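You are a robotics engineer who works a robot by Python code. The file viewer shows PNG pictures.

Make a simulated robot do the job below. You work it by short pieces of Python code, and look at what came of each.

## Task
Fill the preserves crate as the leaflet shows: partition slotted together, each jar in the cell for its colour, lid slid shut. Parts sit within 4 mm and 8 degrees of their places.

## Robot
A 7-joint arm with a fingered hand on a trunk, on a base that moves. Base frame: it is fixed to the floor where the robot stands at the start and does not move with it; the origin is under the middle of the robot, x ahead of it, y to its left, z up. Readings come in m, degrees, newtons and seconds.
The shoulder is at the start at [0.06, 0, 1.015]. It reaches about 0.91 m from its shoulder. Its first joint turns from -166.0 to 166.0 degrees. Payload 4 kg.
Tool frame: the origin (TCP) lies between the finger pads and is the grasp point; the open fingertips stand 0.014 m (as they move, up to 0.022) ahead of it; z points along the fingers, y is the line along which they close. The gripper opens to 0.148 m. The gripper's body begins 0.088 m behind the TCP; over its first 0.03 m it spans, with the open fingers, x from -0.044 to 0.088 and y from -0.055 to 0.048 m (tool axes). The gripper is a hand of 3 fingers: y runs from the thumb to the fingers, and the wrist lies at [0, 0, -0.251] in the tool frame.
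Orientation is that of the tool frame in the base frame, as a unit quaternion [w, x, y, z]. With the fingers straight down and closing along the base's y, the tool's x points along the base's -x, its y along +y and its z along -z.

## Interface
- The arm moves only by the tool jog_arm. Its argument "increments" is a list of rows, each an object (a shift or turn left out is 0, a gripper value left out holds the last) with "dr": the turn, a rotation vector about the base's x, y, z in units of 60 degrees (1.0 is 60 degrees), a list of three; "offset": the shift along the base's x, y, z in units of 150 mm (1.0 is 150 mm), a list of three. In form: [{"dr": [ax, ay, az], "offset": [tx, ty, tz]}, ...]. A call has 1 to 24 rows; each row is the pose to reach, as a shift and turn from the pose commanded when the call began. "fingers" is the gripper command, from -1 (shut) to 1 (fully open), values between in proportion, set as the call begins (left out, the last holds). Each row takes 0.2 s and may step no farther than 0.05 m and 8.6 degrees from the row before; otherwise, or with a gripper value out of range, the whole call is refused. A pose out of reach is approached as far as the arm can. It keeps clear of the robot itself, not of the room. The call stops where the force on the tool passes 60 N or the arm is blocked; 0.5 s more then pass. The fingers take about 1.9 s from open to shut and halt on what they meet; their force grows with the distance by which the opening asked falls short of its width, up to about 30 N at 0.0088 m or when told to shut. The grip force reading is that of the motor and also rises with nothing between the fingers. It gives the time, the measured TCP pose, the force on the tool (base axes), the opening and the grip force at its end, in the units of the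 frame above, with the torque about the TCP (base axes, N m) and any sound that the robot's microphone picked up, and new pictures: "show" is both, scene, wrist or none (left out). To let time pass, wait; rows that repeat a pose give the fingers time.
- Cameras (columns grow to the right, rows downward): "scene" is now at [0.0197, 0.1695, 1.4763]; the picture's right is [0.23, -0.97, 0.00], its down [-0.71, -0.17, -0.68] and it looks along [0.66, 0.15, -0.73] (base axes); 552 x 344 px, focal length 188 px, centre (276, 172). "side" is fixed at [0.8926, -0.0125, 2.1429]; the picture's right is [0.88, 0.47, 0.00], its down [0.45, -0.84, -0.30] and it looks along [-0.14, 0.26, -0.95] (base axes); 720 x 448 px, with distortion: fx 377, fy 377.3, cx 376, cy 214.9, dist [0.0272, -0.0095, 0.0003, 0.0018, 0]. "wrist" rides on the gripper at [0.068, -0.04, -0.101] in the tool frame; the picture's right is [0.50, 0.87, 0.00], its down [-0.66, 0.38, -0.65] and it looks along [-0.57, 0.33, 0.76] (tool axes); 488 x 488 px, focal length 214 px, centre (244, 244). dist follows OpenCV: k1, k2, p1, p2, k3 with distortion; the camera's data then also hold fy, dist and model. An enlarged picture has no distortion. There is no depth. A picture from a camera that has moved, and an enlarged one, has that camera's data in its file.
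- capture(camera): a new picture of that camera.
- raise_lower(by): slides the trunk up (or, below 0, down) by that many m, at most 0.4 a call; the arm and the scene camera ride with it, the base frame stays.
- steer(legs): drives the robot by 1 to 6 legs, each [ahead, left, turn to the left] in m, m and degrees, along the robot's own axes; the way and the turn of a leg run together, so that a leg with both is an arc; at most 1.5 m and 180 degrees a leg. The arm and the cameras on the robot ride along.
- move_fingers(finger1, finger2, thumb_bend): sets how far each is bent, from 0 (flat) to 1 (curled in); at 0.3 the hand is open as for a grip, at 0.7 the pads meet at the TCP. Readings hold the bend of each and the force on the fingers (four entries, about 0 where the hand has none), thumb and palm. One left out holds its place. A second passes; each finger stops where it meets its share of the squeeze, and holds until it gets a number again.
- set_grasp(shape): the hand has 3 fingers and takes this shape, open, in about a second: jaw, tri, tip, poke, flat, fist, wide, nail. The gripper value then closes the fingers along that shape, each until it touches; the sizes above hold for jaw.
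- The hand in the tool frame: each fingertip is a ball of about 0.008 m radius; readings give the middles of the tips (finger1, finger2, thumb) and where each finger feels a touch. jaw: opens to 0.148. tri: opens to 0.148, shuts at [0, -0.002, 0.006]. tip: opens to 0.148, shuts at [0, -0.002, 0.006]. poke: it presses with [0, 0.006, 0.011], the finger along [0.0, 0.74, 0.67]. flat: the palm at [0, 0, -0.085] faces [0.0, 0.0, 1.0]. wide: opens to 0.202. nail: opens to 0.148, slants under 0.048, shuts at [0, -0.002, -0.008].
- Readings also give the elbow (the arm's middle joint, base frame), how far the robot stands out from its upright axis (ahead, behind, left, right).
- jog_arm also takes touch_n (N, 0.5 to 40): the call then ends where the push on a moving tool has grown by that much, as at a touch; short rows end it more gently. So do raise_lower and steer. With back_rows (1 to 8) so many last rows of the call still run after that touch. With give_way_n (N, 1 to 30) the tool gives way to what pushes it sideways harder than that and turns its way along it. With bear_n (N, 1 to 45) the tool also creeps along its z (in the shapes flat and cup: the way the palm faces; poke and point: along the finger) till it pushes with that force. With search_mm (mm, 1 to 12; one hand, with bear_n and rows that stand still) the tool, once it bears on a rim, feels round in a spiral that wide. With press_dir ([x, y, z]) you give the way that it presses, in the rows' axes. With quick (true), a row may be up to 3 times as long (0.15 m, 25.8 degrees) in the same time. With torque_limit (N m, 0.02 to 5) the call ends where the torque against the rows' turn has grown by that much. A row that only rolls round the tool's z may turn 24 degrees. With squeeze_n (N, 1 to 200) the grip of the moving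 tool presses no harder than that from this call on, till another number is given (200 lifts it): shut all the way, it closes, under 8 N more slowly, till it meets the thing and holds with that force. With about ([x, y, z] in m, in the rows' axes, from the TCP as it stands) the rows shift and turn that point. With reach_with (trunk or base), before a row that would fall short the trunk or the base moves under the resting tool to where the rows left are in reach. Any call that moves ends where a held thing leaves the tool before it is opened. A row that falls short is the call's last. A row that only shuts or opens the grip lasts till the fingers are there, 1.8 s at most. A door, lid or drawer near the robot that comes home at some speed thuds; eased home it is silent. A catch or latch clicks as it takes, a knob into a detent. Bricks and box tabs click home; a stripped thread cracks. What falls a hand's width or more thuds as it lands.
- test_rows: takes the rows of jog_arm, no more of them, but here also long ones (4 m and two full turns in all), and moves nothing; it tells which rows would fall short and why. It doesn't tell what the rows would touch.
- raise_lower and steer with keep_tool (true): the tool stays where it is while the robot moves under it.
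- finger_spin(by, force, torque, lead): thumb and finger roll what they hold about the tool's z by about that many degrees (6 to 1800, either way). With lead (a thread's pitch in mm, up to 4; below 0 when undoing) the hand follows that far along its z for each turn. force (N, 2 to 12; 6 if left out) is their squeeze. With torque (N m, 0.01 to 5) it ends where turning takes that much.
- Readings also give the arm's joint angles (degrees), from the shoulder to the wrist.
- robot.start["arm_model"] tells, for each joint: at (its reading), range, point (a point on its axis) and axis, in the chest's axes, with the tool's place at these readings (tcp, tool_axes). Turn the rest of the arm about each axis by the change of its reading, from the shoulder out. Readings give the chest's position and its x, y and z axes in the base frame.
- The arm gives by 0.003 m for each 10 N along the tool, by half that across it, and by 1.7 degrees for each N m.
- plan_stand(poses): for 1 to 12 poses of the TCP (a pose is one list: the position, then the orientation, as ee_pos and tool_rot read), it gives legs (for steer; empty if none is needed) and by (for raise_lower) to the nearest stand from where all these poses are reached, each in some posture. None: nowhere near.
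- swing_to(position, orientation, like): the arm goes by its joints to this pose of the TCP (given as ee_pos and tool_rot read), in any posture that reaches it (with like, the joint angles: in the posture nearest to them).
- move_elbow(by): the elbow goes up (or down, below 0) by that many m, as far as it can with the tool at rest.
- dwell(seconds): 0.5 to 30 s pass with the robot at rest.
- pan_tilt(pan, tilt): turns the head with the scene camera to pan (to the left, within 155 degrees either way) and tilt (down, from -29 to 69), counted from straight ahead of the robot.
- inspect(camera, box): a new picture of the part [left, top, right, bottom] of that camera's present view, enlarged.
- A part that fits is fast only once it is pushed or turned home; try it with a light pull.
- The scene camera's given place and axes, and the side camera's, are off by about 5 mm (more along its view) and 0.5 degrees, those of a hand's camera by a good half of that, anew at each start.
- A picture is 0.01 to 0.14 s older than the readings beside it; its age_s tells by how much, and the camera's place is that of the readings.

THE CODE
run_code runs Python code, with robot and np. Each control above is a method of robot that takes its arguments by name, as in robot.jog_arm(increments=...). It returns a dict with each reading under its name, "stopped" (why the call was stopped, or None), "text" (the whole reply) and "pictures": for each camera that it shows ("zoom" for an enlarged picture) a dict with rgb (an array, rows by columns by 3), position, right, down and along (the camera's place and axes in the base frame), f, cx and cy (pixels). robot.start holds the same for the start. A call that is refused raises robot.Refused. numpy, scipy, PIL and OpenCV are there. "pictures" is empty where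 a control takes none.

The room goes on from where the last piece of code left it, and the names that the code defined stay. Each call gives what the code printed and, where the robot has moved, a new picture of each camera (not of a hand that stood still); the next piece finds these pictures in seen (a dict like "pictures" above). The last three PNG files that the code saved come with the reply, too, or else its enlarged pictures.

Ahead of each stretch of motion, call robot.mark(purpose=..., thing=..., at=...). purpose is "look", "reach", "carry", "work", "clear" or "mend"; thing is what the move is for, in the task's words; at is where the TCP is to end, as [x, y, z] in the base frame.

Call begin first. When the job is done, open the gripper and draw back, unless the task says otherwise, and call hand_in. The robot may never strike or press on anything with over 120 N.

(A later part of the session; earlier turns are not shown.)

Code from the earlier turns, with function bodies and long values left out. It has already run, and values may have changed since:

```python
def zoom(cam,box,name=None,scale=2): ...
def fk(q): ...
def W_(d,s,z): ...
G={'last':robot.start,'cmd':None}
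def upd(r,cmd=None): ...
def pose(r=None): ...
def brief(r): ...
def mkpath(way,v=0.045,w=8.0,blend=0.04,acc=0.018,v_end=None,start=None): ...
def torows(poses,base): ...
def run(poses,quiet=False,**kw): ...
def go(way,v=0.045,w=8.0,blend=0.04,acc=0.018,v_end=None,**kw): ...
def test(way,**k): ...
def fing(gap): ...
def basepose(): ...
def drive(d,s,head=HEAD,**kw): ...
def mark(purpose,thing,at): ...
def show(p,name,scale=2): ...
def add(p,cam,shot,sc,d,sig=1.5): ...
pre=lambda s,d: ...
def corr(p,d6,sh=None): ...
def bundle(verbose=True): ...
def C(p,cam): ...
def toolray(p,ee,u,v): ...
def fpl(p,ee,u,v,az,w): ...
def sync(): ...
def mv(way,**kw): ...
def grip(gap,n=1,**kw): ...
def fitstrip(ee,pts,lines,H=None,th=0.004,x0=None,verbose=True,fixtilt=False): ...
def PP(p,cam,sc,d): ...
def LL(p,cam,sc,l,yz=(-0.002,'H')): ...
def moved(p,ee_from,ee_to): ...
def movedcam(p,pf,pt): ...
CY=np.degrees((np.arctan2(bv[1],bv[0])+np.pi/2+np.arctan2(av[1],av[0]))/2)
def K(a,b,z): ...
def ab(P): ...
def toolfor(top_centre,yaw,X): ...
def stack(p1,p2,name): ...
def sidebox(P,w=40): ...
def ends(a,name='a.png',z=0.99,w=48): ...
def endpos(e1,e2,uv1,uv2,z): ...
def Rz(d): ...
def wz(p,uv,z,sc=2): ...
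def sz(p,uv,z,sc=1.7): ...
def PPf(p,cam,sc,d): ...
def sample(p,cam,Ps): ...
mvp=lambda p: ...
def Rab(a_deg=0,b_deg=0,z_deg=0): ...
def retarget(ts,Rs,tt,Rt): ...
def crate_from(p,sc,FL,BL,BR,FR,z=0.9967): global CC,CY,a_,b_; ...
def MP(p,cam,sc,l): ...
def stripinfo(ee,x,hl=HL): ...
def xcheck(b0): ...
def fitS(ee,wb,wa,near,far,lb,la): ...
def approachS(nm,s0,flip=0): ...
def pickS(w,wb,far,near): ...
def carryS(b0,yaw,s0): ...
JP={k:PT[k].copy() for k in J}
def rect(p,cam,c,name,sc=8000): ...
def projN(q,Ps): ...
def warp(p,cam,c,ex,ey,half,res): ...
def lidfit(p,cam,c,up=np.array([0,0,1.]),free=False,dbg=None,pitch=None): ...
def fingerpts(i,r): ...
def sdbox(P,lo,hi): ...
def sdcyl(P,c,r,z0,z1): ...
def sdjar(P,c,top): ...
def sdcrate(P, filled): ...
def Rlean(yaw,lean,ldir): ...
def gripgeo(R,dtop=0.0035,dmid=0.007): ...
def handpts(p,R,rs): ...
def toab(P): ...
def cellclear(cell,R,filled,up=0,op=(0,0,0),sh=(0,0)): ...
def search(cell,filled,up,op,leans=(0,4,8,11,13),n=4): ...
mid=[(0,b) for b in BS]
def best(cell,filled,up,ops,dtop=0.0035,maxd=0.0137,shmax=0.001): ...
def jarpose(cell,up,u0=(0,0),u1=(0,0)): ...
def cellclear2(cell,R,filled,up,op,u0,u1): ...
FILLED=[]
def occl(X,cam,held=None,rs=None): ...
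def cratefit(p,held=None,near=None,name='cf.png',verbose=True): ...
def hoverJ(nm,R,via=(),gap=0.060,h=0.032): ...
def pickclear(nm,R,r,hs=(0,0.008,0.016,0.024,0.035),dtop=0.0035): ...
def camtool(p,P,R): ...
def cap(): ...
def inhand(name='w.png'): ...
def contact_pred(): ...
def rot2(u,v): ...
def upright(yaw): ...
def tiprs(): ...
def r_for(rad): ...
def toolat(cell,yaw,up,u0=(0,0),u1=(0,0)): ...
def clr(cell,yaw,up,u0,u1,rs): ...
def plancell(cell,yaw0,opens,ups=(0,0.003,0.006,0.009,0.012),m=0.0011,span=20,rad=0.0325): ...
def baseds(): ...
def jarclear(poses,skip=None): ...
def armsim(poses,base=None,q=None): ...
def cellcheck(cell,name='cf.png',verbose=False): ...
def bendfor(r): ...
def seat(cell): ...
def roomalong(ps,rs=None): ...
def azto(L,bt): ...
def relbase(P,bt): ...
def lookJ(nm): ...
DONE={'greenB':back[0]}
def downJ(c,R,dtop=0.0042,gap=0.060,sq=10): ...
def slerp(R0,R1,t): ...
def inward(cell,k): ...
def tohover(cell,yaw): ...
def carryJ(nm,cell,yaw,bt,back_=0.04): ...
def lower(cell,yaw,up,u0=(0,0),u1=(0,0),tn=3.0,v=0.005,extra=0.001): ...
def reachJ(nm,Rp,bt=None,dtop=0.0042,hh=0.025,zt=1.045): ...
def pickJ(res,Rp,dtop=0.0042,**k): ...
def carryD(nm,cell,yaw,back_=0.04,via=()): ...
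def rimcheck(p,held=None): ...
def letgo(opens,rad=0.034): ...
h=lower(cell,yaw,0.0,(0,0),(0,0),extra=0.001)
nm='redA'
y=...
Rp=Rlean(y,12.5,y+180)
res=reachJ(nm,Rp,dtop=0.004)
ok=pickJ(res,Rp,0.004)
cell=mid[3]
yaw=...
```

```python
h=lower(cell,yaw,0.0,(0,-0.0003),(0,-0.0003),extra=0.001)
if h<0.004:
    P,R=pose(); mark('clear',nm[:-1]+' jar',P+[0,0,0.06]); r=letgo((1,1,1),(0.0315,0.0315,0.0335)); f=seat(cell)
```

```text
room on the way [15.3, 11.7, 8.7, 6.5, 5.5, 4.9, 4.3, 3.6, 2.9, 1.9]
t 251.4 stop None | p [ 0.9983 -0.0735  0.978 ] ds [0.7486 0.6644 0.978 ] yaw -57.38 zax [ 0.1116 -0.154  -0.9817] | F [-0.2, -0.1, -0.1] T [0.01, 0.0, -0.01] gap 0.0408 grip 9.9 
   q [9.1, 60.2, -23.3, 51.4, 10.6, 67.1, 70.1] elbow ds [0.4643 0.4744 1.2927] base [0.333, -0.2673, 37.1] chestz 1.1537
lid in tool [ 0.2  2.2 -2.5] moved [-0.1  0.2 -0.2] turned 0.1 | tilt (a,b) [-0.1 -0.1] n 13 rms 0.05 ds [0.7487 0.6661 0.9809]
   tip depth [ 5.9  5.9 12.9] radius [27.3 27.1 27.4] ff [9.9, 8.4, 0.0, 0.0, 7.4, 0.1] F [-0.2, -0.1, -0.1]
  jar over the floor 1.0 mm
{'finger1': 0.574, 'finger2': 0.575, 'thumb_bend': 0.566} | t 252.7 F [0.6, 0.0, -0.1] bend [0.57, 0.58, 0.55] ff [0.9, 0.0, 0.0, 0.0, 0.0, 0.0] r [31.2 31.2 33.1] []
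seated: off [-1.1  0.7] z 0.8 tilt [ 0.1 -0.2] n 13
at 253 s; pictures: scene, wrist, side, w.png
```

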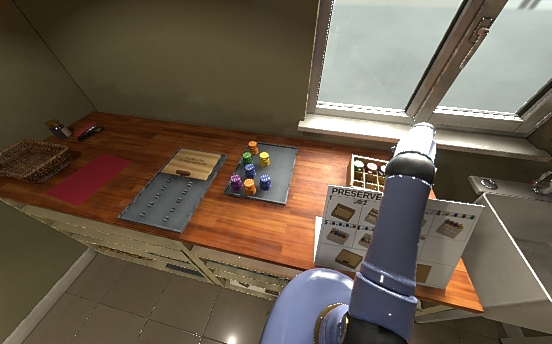

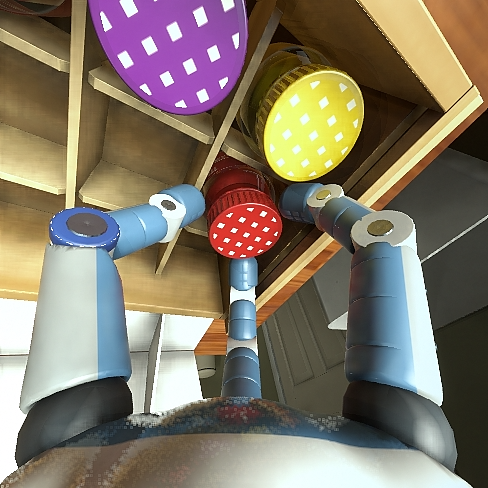

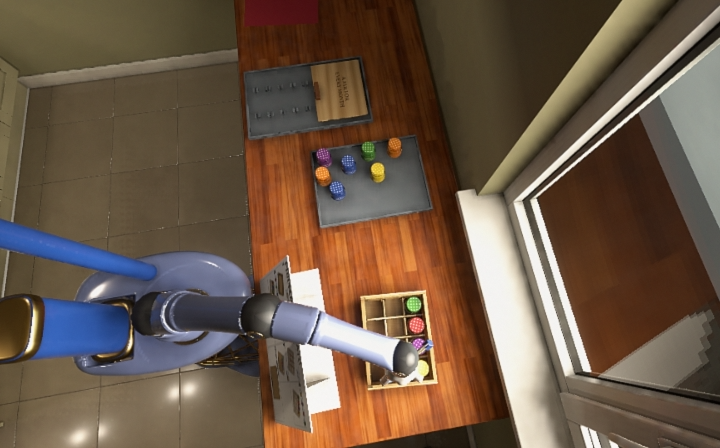

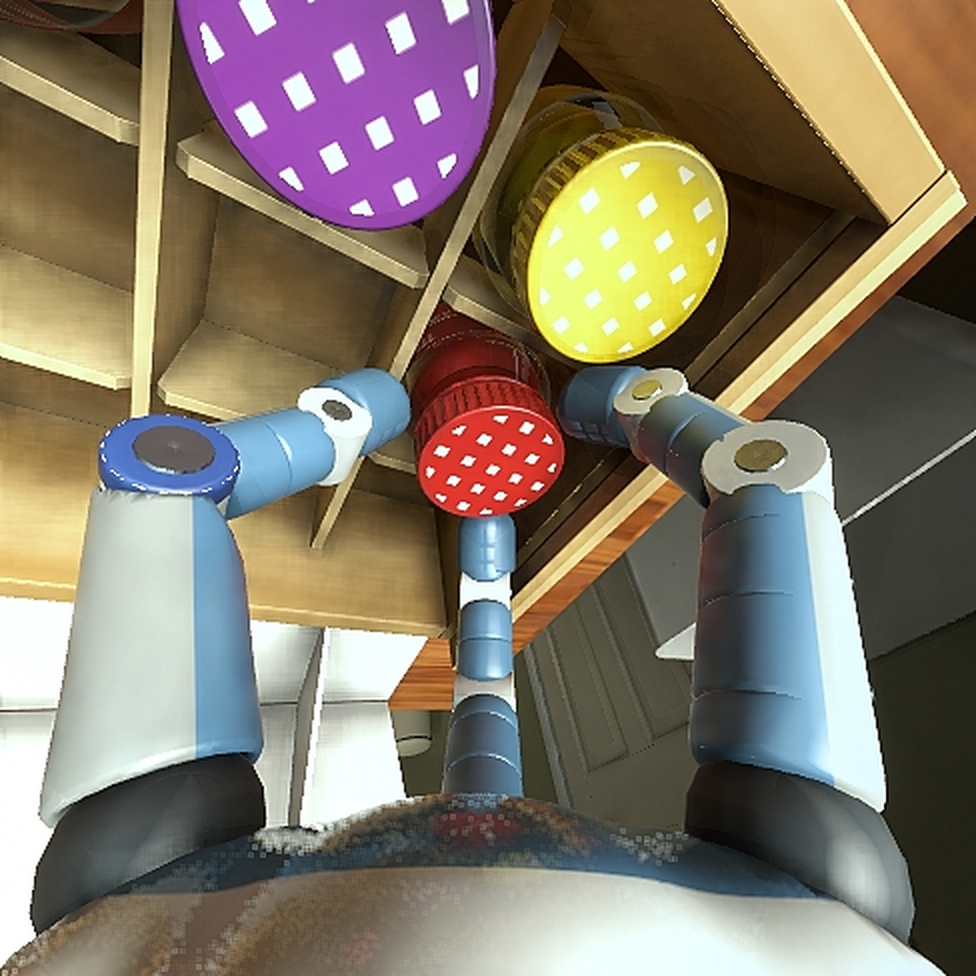

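```python
FILLED.append(cell); DONE[nm]=cell
nm='orangeB'; bt=(0.10,-0.015); az=azto(JP[nm],bt); Rp=Rlean(az-120,13,az+180); print(az)
res=reachJ(nm,Rp,bt=bt,dtop=0.0038)
```

```text
40.44742853903801
[ -2   7  20  45  62  58  56  46  40  33  45  56 299] | at the jar (array([73.2,  9.6, 81.4]), array([7.5, 3.3, 7.5])) [ 3.8 13.8  3.8]
arm axis to leaflet edge 0.103, stretch 0.657, err 0.0 q [ -9.  65. -22.  29.  21.  75. 115.]
arm axis to leaflet edge 0.381, stretch 0.653, err 0.0 q [ -9.  69. -21.  34.  22.  67. 114.]
13 every row is in reach
t 255.7 stop None | p [0.9156 0.2232 1.0446] ds [0.863  0.3784 1.0446] yaw -78.98 zax [ 0.1684  0.145  -0.975 ] | F [-0.1, -0.6, -0.3] T [0.01, 0.02, 0.0] gap 0.0421 grip 0.0 
   q [-7.6, 66.5, -21.2, 25.3, 20.5, 76.9, 115.5] elbow ds [0.4837 0.3843 1.2602] base [0.333, -0.2673, 37.1] chestz 1.1537
t 258.7 stop None | p [0.6536 0.5587 1.0455] ds [ 0.8585 -0.0472  1.0455] yaw -78.50 zax [ 0.1677  0.1477 -0.9747] | F [0.0, 0.2, 0.1] T [-0.04, -0.03, -0.02] gap 0.0421 grip 0.1 
   q [-7.6, 66.4, -21.1, 25.5, 20.5, 76.7, 115.3] elbow ds [ 0.4779 -0.0373  1.2573] base [0.0731, 0.0647, 37.6] chestz 1.1547
   base ds [ 0.0974 -0.007   0.    ] chest ds [ 0.0978 -0.006   1.1547]
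lid flat: shift ds mm [-1.5 -0.7  0. ] n 13 rms 0.04 | free [-2.  -0.7 -2. ] up [0.  0.4] rms 0.04
at 259 s; pictures: scene, wrist, side, w.png
```

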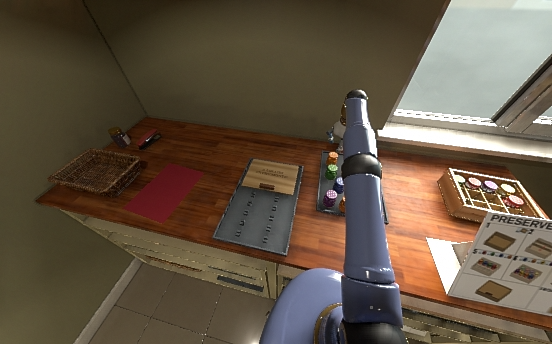

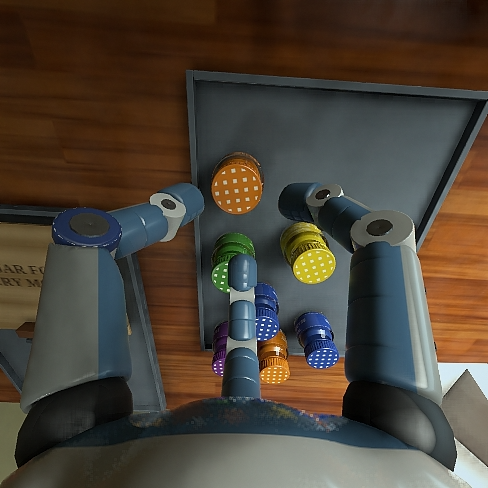

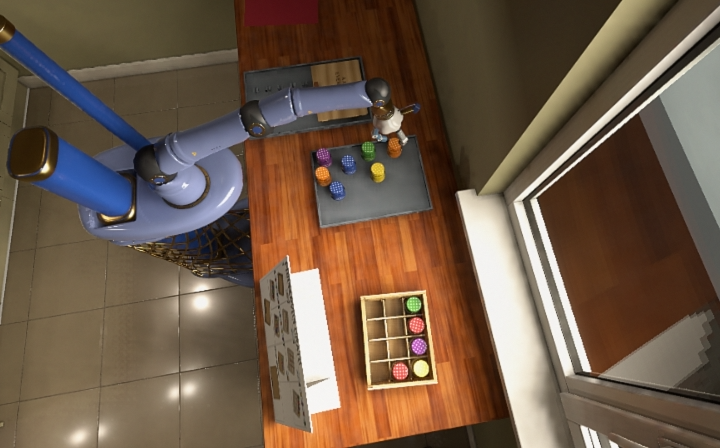

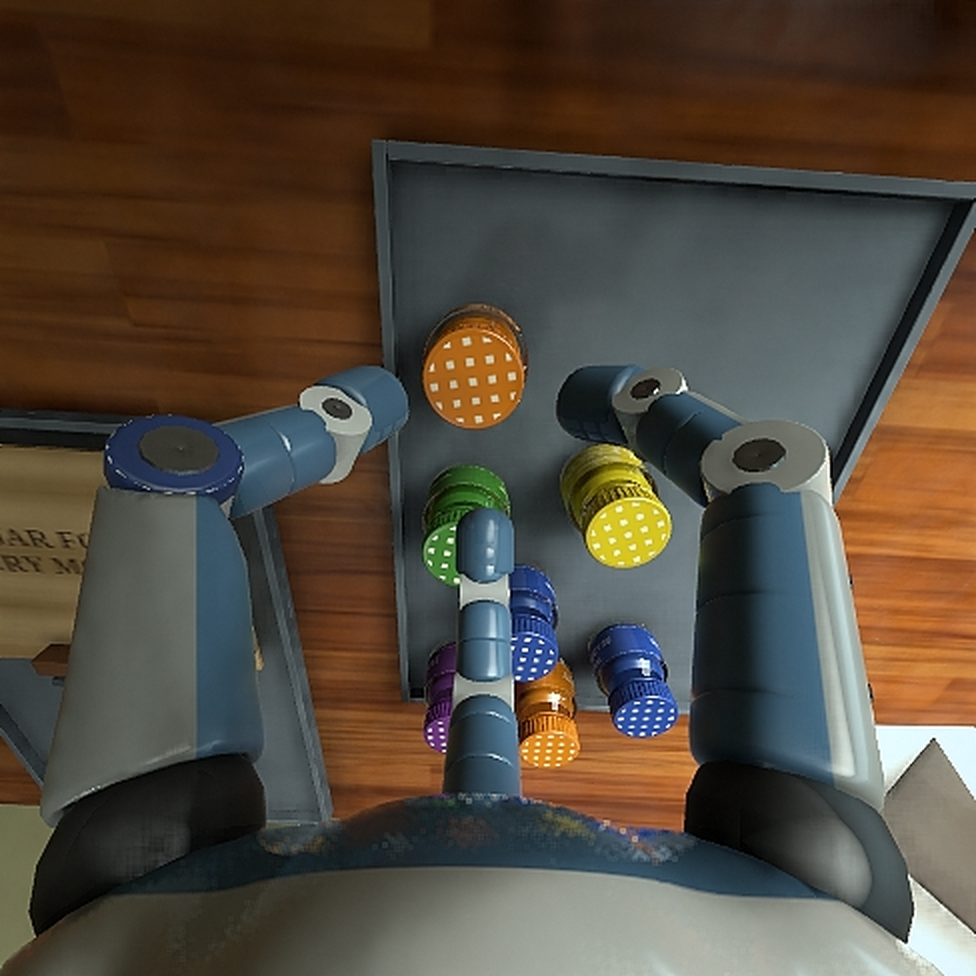

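```python
LID_sc=zoom('scene',[232,150,312,200],'lid_sc.png',2)
ok=pickJ(res,Rp,0.0038); cell=mid[0]
if ok:
    PL=plancell(cell,CY-30,(True,True,True),ups=(0,),span=6,m=0.0005,rad=0.032); yaw=PL[0][0]
    for s in (0.34,0.36,0.38,0.40): armsim([toolat(cell,yaw,0.115,inward(cell,0.012))]+tohover(cell,yaw)+[toolat(cell,yaw,0)],base=(0.10,s),q=[10,58,0,45,15,70,20])
```

```text
t 262.2 stop None | p [0.652  0.5655 0.9751] ds [ 0.8613 -0.0536  0.9751] yaw -79.09 zax [ 0.1683  0.1468 -0.9747] | F [0.8, -0.2, 0.1] T [-0.03, 0.04, -0.02] gap 0.0601 grip 0.1 
   q [-9.2, 68.9, -20.5, 33.3, 20.8, 66.8, 114.8] elbow ds [ 0.4831 -0.0471  1.2435] base [0.0733, 0.0644, 37.6] chestz 1.1541
lid in tool [ 2.  -1.6 -1.1] moved [ 0.7 -0.8 -0.2] turned 0.3 | tilt (a,b) [ 0.1 -0.1] n 12 rms 0.07 ds [ 0.8636 -0.0541  0.9768]
   tip depth [ 2.5 16.   3.3] radius [37.6 37.9 37.2] ff [0.0, 0.1, 0.0, 0.1, 0.1, 0.0] F [0.8, -0.2, 0.1]
   at contact: r [29.3 28.8 29.9] depth [ 4.3 14.   4. ]
t 263.9 stop None | p [0.6522 0.5655 0.9746] ds [ 0.8615 -0.0535  0.9746] yaw -78.97 zax [ 0.1682  0.1469 -0.9747] | F [-1.0, -0.5, 0.0] T [-0.03, 0.05, 0.05] gap 0.0409 grip 10.0 
   q [-9.2, 69.1, -20.5, 33.1, 20.8, 66.9, 114.9] elbow ds [ 0.4831 -0.0471  1.2435] base [0.0733, 0.0644, 37.6] chestz 1.1541
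   tips [[0.0244, 0.0153, 0.0065], [-0.0217, 0.0128, 0.007], [-0.0004, -0.0282, 0.0046]] ff [9.2, 7.7, 0.1, 0.0, 8.7, 0.1]
lid in tool [ 1.7 -1.6 -1.9] moved [-0.3  0.1 -0.7] turned 0.3 | tilt (a,b) [0.  0.2] n 12 rms 0.06 ds [ 0.8633 -0.054   0.9769]
   tip depth [ 5.6 14.8  3.7] radius [28.9 24.8 27.2] ff [9.2, 7.7, 0.1, 0.0, 8.7, 0.1] F [-1.0, -0.5, 0.0]
up 0 yaw 3.3 u0 [-0.   0.5] u1 [ 0. -0.] clear [1.6 1.6 1.6]
arm axis to leaflet edge 0.094, stretch 0.664, err 0.5 q [18. 62. -1. 44. 14. 77. 12.]
arm axis to leaflet edge 0.122, stretch 0.658, err 0.0 q [17. 60. -1. 48. 14. 75. 13.]
arm axis to leaflet edge 0.129, stretch 0.653, err 0.0 q [15. 59. -1. 51. 14. 73. 14.]
arm axis to leaflet edge 0.134, stretch 0.648, err 0.0 q [13. 58. -1. 53. 14. 72. 16.]
at 264 s; pictures: scene, wrist, side, lid_sc.png, w.png
```

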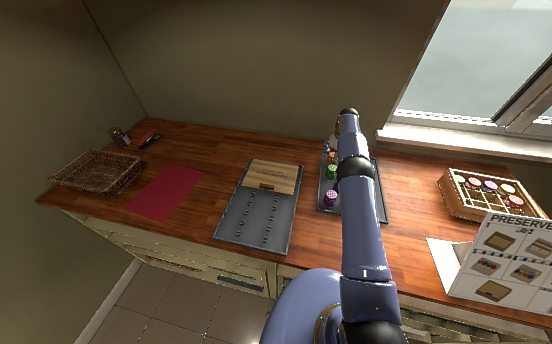

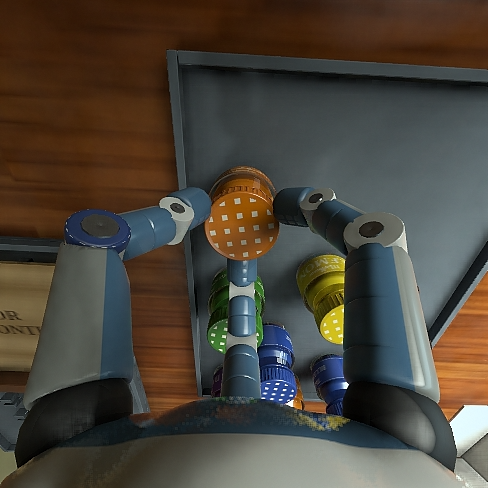

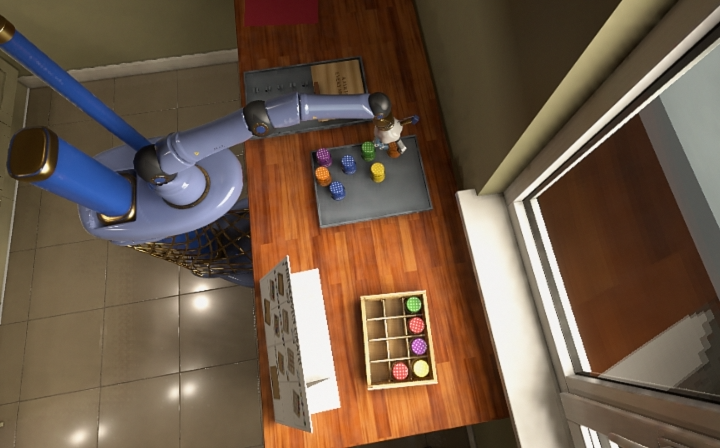

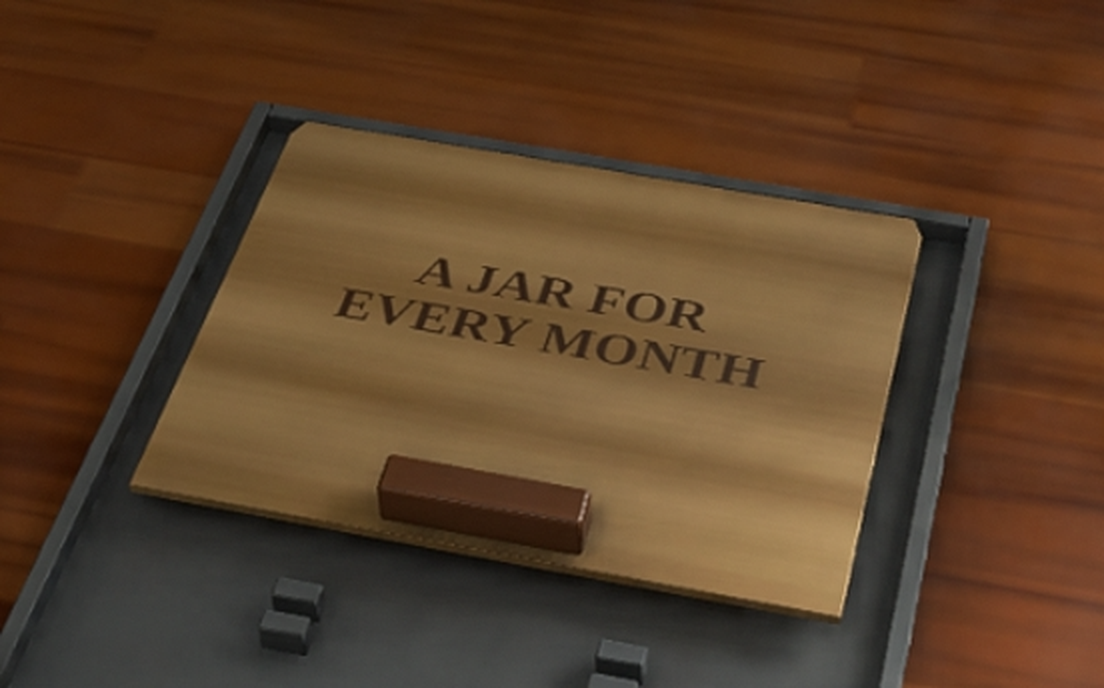

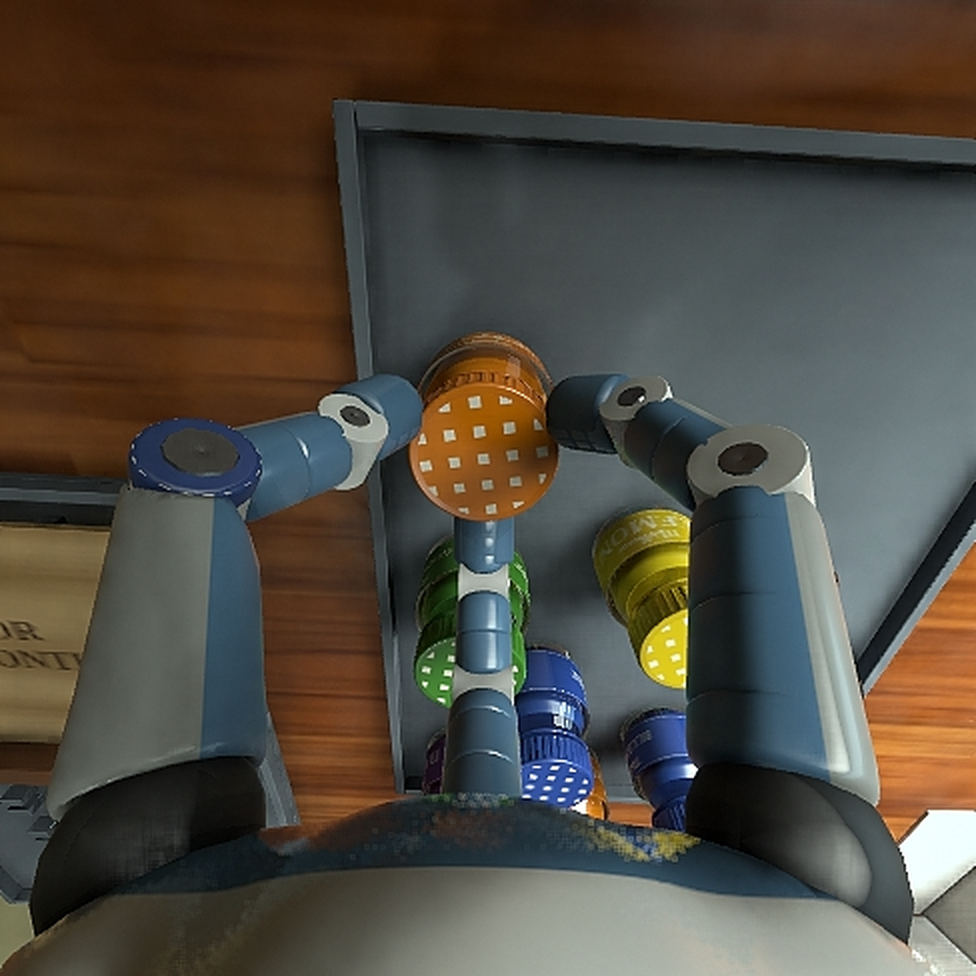

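```python
def inward(cell,k):
    return np.array([-k if cell[0]>0.03 else (k if cell[0]<-0.03 else (-1.3*k if k>0.01 else 0)), -np.sign(cell[1])*k if abs(cell[1])>0.06 else 0])
e=carryJ(nm,cell,yaw,(0.10,0.385))
if e is not None: P,R=pose(); rimcheck(G['pw'],P+R@G['jc'])
```

```text
[37. 33. 27. 28. 39. 41. 42. 43. 45. 46. 48. 52. 60. 66.]
arm axis to leaflet edge 0.292, stretch 0.652, err 0.0 q [15. 51. -3. 46. 15. 86. 16.]
arm axis to leaflet edge 0.150, stretch 0.644, err 0.0 q [14. 56. -3. 47. 15. 80. 15.]
every row is in reach
t 267.2 stop None | p [0.6609 0.3671 1.0922] ds [0.748  0.1095 1.0922] yaw 3.92 zax [-0.1249  0.1891 -0.974 ] | F [-0.3, 0.9, -2.6] T [-0.02, 0.02, 0.02] gap 0.0408 grip 9.8 
   q [15.5, 51.4, -2.7, 44.9, 14.9, 86.9, 15.8] elbow ds [0.4317 0.0707 1.3345] base [0.0733, 0.0644, 37.6] chestz 1.1541
lid in tool [ 1.8 -1.4 -1.7] moved [0.1 0.2 0.2] turned 0.8 | tilt (a,b) [-0.1  0.9] n 13 rms 0.06 ds [0.7478 0.1076 1.0943]
   tip depth [ 5.7 14.3  3.6] radius [28.7 25.  27.4] ff [9.6, 7.2, 0.0, 0.0, 8.7, 0.0] F [-0.3, 0.9, -2.6]
t 269.9 stop None | p [0.8898 0.0729 1.0926] ds [0.7513 0.4822 1.0926] yaw 3.92 zax [-0.1263  0.1876 -0.9741] | F [-0.5, 0.1, -1.3] T [-0.04, 0.0, 0.0] gap 0.0408 grip 10.2 
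   q [15.5, 51.5, -2.7, 44.8, 14.9, 86.9, 15.9] elbow ds [0.4349 0.4476 1.3358] base [0.3033, -0.2386, 37.8] chestz 1.1542
   base ds [0.0962 0.3737 0.    ] chest ds [0.1014 0.3692 1.1542]
t 271.6 stop None | p [0.9076 0.0767 1.0283] ds [0.7677 0.49   1.0283] yaw 3.75 zax [-0.1147  0.1797 -0.977 ] | F [0.5, 0.5, -1.8] T [-0.02, 0.02, -0.05] gap 0.0408 grip 9.8 
   q [15.4, 57.4, -2.8, 44.5, 14.5, 81.0, 14.7] elbow ds [0.4534 0.4523 1.3023] base [0.3031, -0.2384, 37.8] chestz 1.1542
lid in tool [ 1.7 -1.2 -1.6] moved [-0.1  0.2  0.1] turned 0.5 | tilt (a,b) [-0.6 -0.3] n 13 rms 0.05 ds [0.7677 0.4882 1.0303]
   tip depth [ 5.6 13.9  3.3] radius [28.7 26.3 27.6] ff [10.4, 7.2, 0.0, 0.0, 8.7, 0.0] F [0.5, 0.5, -1.8]
  crate seen at the cell: shift mm [-0.7  1.7] turn -0.08 dz -0.1 n 7
  jar bottom off cell centre (a,b) mm [ 3.6 -0.1] height over partition 7.9
   left -0.1177 at -0.04 off 0.5 mm str 10 n 25
   left -0.1177 at 0.05 off 0.9 mm str 21 n 24
   right 0.1278 at -0.05 off 2.7 mm str 7 n 15
   right 0.1278 at 0.06 off 2.4 mm str 7 n 16
at 272 s; pictures: scene, wrist, side, cf.png
```

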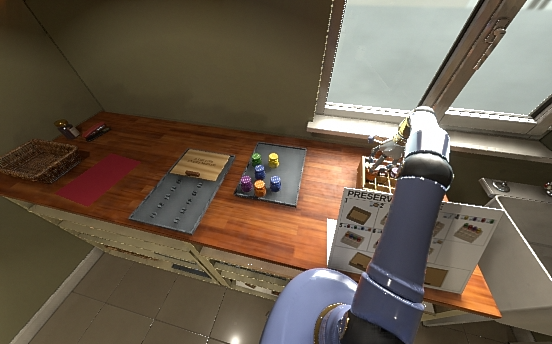

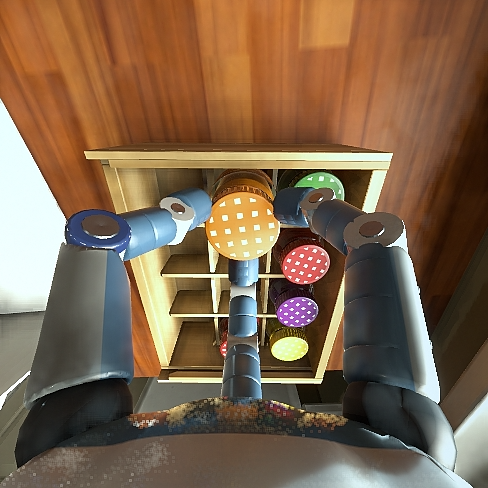

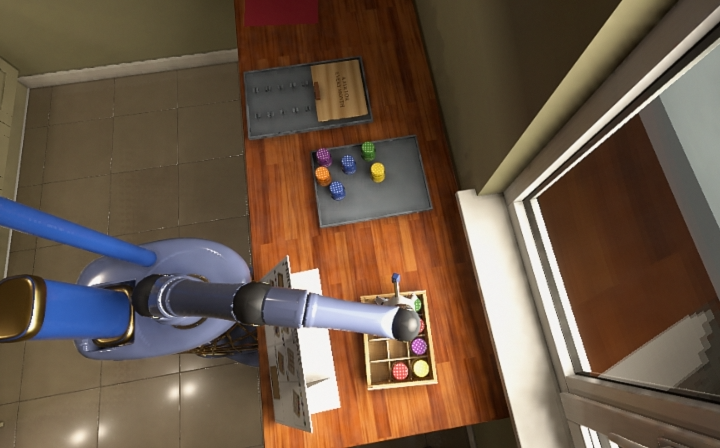

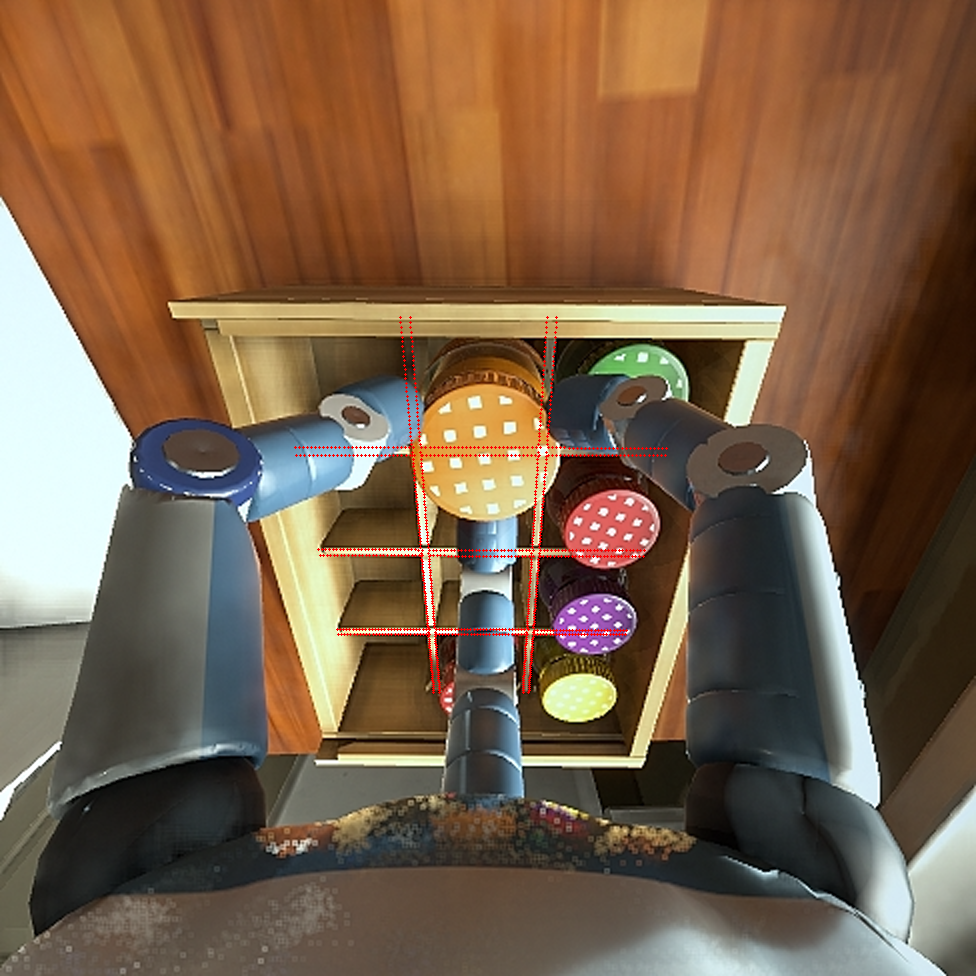

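```python
h=lower(cell,yaw,0.0,(0,0),(0,0),extra=0.001)
if h<0.004:
    P,R=pose(); mark('clear',nm[:-1]+' jar',P+[0,0,0.06]); r=letgo((1,1,1),(0.032,0.0335,0.0315)); f=seat(cell)
```

```text
room on the way [15.8, 12.3, 9.2, 6.8, 5.7, 5.1, 4.5, 4.0, 3.4, 1.9]
t 274.1 stop None | p [0.9047 0.073  0.9769] ds [0.7632 0.4911 0.9769] yaw 3.98 zax [-0.1289  0.1762 -0.9759] | F [-0.3, 0.1, -1.2] T [-0.03, -0.01, 0.02] gap 0.0406 grip 9.8 
   q [15.7, 59.4, -2.4, 49.6, 14.8, 74.9, 13.0] elbow ds [0.4571 0.4531 1.2933] base [0.3031, -0.2384, 37.8] chestz 1.1543
lid in tool [ 1.6 -1.5 -1.6] moved [-0.1 -0.3 -0. ] turned 0.2 | tilt (a,b) [ 0.1 -0.3] n 13 rms 0.07 ds [0.7628 0.4894 0.9789]
   tip depth [ 5.6 13.1  4.8] radius [28.9 25.4 27. ] ff [10.5, 7.5, 0.1, 0.0, 8.8, 0.0] F [-0.3, 0.1, -1.2]
  jar over the floor -1.9 mm
{'finger1': 0.574, 'finger2': 0.564, 'thumb_bend': 0.573} | t 275.4 F [-0.4, -0.2, 0.1] bend [0.57, 0.56, 0.57] ff [0.0, 0.0, 0.0, 0.0, 0.0, 0.1] r [32.2 33.9 32.5] []
seated: off [-1.9 -0.4] z -1.1 tilt [-0.1 -0.1] n 13
at 275 s; pictures: scene, wrist, side, w.png
```

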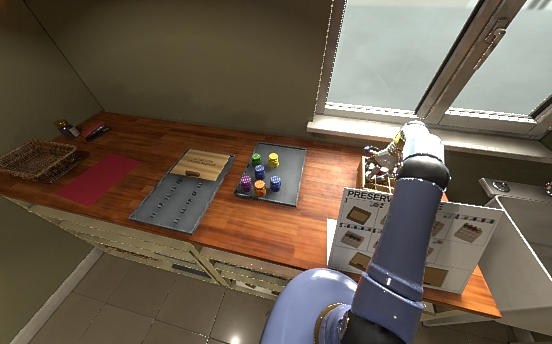

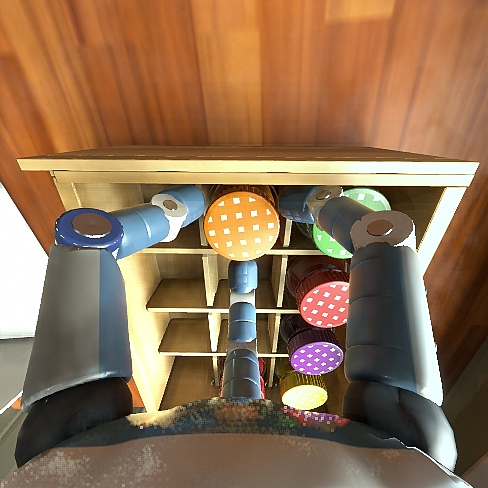

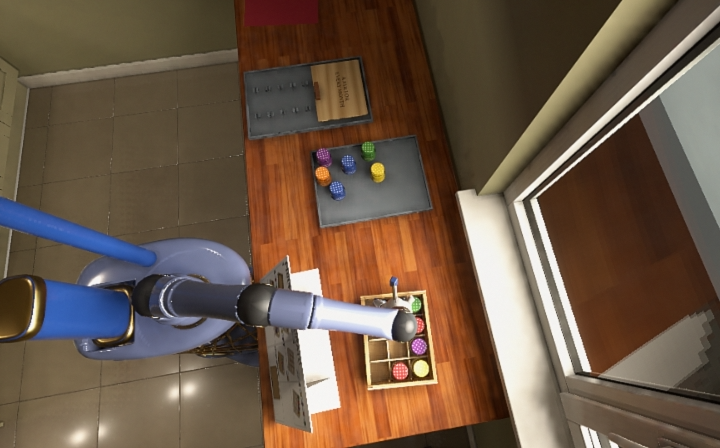

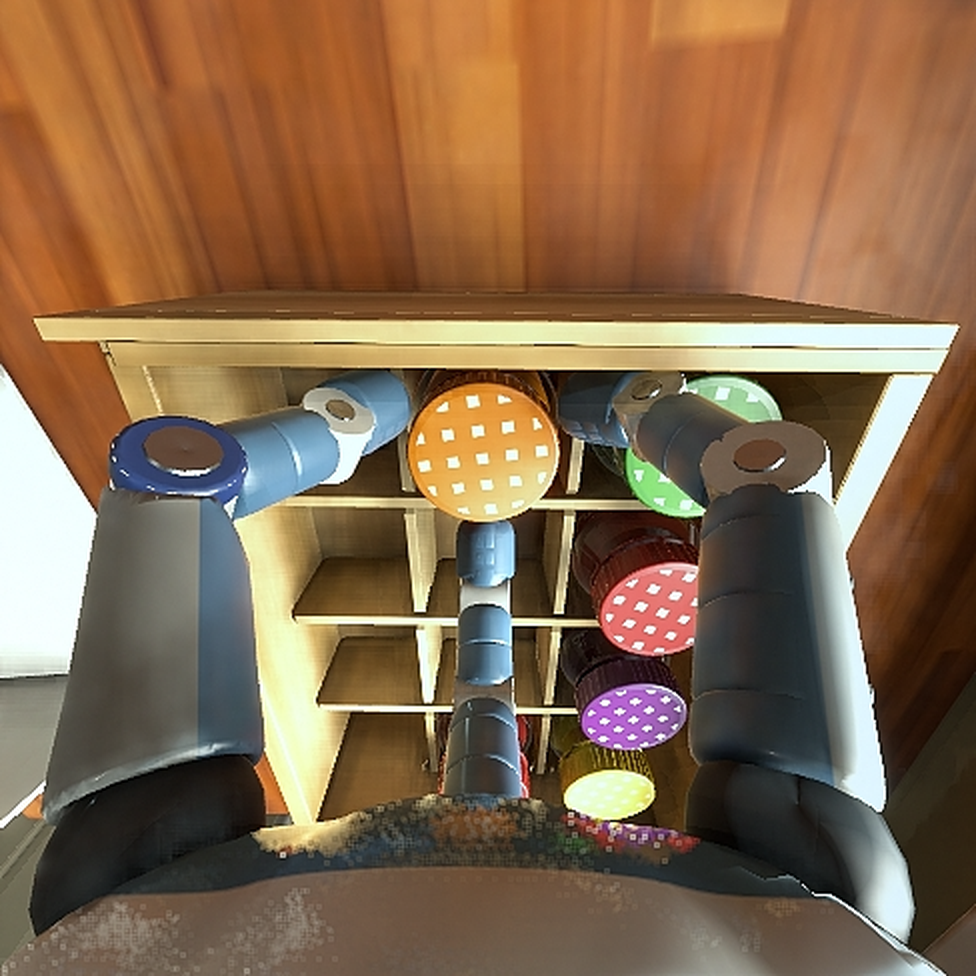

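```python
FILLED.append(cell); DONE[nm]=cell
nm='blueB'
y=min((y for y in range(-20,60,5) if pickclear(nm,Rlean(y,5,y+190),0.038,dtop=0.004)[0].min()>8),key=lambda y:abs(y-20)); print(y)
Rp=Rlean(y,5,y+190); res=reachJ(nm,Rp,dtop=0.004,hh=0.02)
```

```text
20
[ -1   8  21  44  48  39  52 232 193 156 120  88  63  46  37  34] | at the jar (array([31.7, 76.4, 16.2]), array([7.5, 7.6, 6.4])) [4.9 5.7 9.1]
arm axis to leaflet edge 0.128, stretch 0.640, err 0.0 q [-34.  40.  -2.  77.  -2.  59.  51.]
arm axis to leaflet edge 0.232, stretch 0.555, err 0.0 q [-34.  44.  -2.  79.  -2.  53.  52.]
16 every row is in reach
t 279.1 stop None | p [0.553  0.3317 1.029 ] ds [0.6408 0.0721 1.029 ] yaw 20.10 zax [ 0.073   0.0417 -0.9965] | F [-0.1, 0.1, 0.1] T [0.01, 0.03, -0.01] gap 0.0405 grip 0.0 
   q [-34.0, 39.4, -1.8, 77.3, -2.4, 59.7, 51.2] elbow ds [0.3605 0.2319 1.3905] base [0.3031, -0.2384, 37.8] chestz 1.1542
lid flat: shift ds mm [-0.7  0.8  0. ] n 13 rms 0.06 | free [-0.8  0.8  0.1] up [ 0.  -0.3] rms 0.06
at 279 s; pictures: scene, wrist, side, w.png
```

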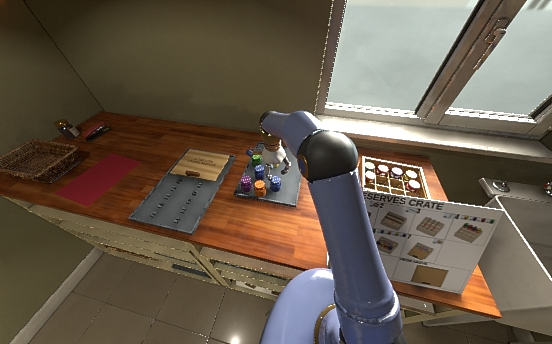

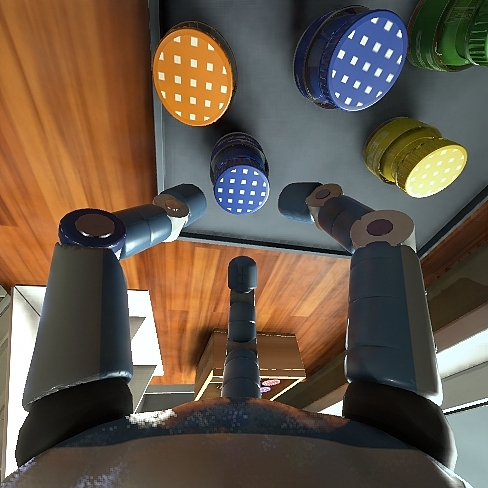

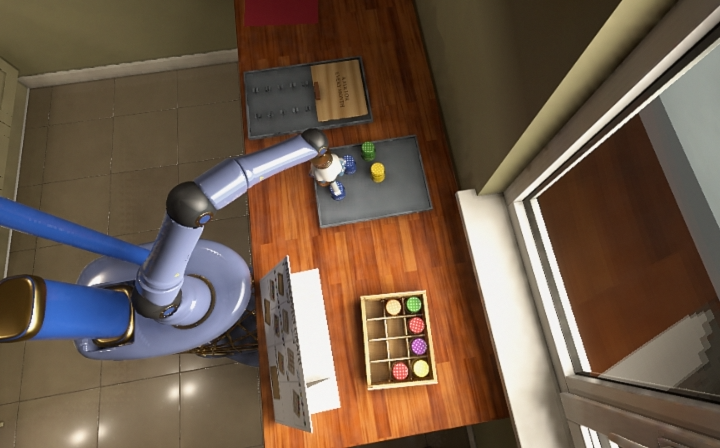

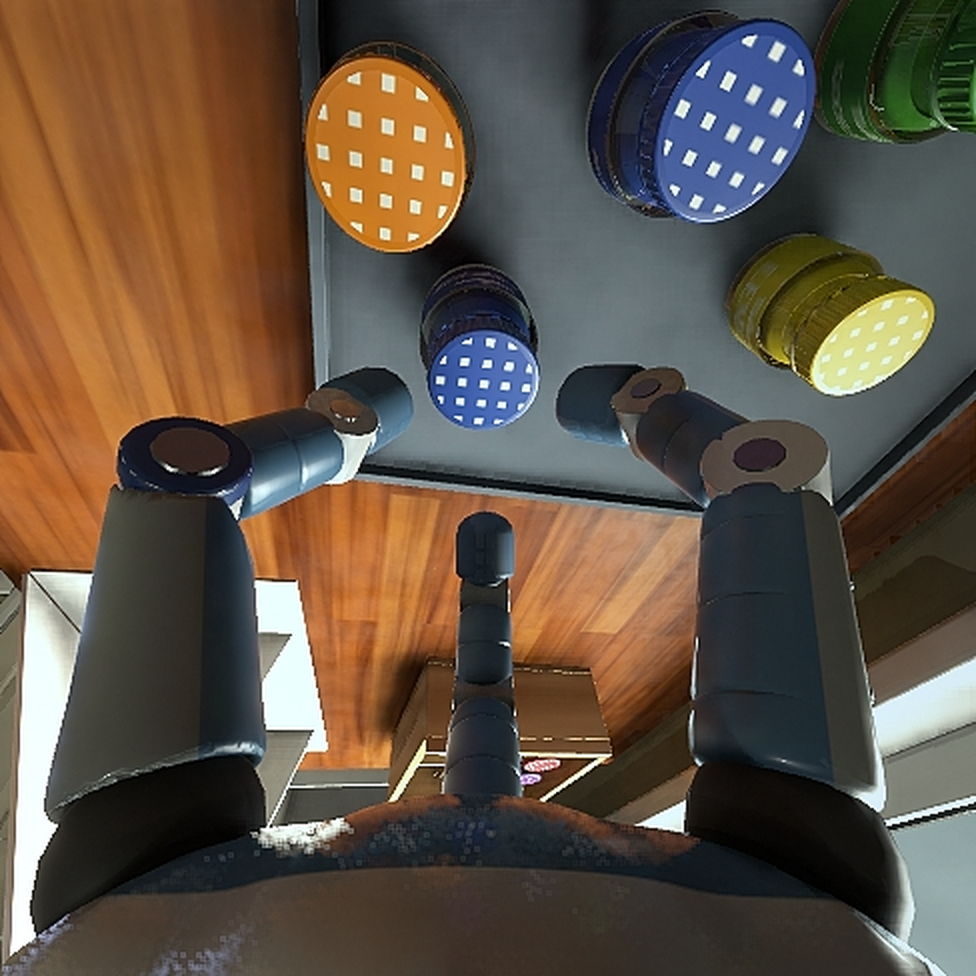

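```python
ok=pickJ(res,Rp,0.004); cell=mid[1]
if ok:
    PL=plancell(cell,CY-15,(True,True,True),ups=(0,),span=8,m=0.0001,rad=0.033); yaw=PL[0][0]
    e=carryD(nm,cell,yaw,back_=0.0,via=[W_(0.715,0.32,1.10)])
    if e is not None: P,R=pose(); rimcheck(G['pw'],P+R@G['jc'])
```

```text
t 281.8 stop None | p [0.5601 0.3314 0.9753] ds [0.6462 0.0767 0.9753] yaw 20.10 zax [ 0.073   0.0417 -0.9965] | F [-1.0, -0.9, 0.3] T [0.01, 0.04, 0.0] gap 0.0588 grip 0.0 
   q [-33.5, 43.7, -1.9, 79.6, -2.3, 53.0, 50.9] elbow ds [0.3755 0.225  1.3734] base [0.3031, -0.2384, 37.8] chestz 1.1542
lid in tool [ 0.2 -0.9 -1.2] moved [ 0.1 -1.4 -0.6] turned 0.4 | tilt (a,b) [-0.2 -0.1] n 13 rms 0.09 ds [0.6454 0.0762 0.9764]
   tip depth [ 5.2  7.4 10.1] radius [38.9 38.  36.9] ff [0.1, 0.0, 0.0, 0.0, 0.0, 0.0] F [-1.0, -0.9, 0.3]
   at contact: r [28.4 28.2 30.5] depth [5.6 6.3 9.5]
t 283.3 stop None | p [0.5598 0.3316 0.9748] ds [0.6461 0.0763 0.9748] yaw 20.10 zax [ 0.073   0.0417 -0.9965] | F [-0.3, 0.3, -0.3] T [0.04, 0.05, -0.01] gap 0.0406 grip 10.1 
   q [-33.5, 43.7, -1.9, 79.6, -2.3, 52.9, 50.9] elbow ds [0.3755 0.225  1.3734] base [0.3031, -0.2384, 37.8] chestz 1.1542
   tips [[0.0244, 0.0136, 0.0042], [-0.0234, 0.0137, 0.0061], [-0.0002, -0.0282, 0.0063]] ff [7.8, 6.9, 0.0, 0.1, 7.6, 0.0]
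lid in tool [-0.5 -0.1 -1.5] moved [-0.7  0.7 -0.4] turned 0.4 | tilt (a,b) [-0.2  0.3] n 13 rms 0.07 ds [0.6457 0.0767 0.9763]
   tip depth [ 4.4  6.7 10.1] radius [28.6 27.1 27.3] ff [7.8, 6.9, 0.0, 0.1, 7.6, 0.0] F [-0.3, 0.3, -0.3]
up 0 yaw 18.2 u0 [-0.1 -0.1] u1 [0.1 0.1] clear [10.6 10.   6.6]
[ 24.  24.  24.  34.  62.  95. 133. 170. 199. 230. 265. 302. 340. 376.
 409. 439. 463. 469. 468. 466. 466. 466. 465.]
arm axis to leaflet edge 0.172, stretch 0.626, err 0.0 q [14. 51. -6. 55.  5. 69.  0.]
jar to crate [99. 99. 99. 99. 99. 99. 99. 99. 99. 99. 99. 99. 40. 37. 37. 47. 52. 41.
 25. 14. 12. 10.  8.]
23 every row is in reach
t 288.4 stop None | p [0.9372 0.0269 1.0304] ds [0.761  0.5475 1.0304] yaw 17.89 zax [ 0.079   0.0339 -0.9963] | F [-0.3, 0.2, -2.6] T [0.03, -0.01, 0.0] gap 0.0406 grip 10.2 
   q [14.2, 50.9, -5.9, 56.0, 5.3, 68.3, 0.3] elbow ds [0.4351 0.4391 1.339 ] base [0.3031, -0.2384, 37.8] chestz 1.1542
lid in tool [-0.4 -0.3 -1.6] moved [ 0.1 -0.1 -0.1] turned 0.9 | tilt (a,b) [-1.  -0.5] n 13 rms 0.07 ds [0.7605 0.5478 1.032 ]
   tip depth [6.  7.  9.7] radius [28.4 27.1 27.3] ff [8.5, 8.2, 0.0, 0.0, 8.1, 0.0] F [-0.3, 0.2, -2.6]
  crate seen at the cell: shift mm [-0.6  0.6] turn 0.01 dz -0.0 n 5
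  jar bottom off cell centre (a,b) mm [1.4 1.2] height over partition 9.5
   back 0.0977 at -0.08 off -0.9 mm str 12 n 16
   back 0.0977 at 0.07 off -0.4 mm str 9 n 24
   left -0.1278 at 0.05 off 0.6 mm str 15 n 24
   right 0.1278 at -0.03 off 2.1 mm str 7 n 26
   right 0.1278 at 0.02 off 2.4 mm str 8 n 8
at 288 s; pictures: scene, wrist, side, w.png, cf.png
```

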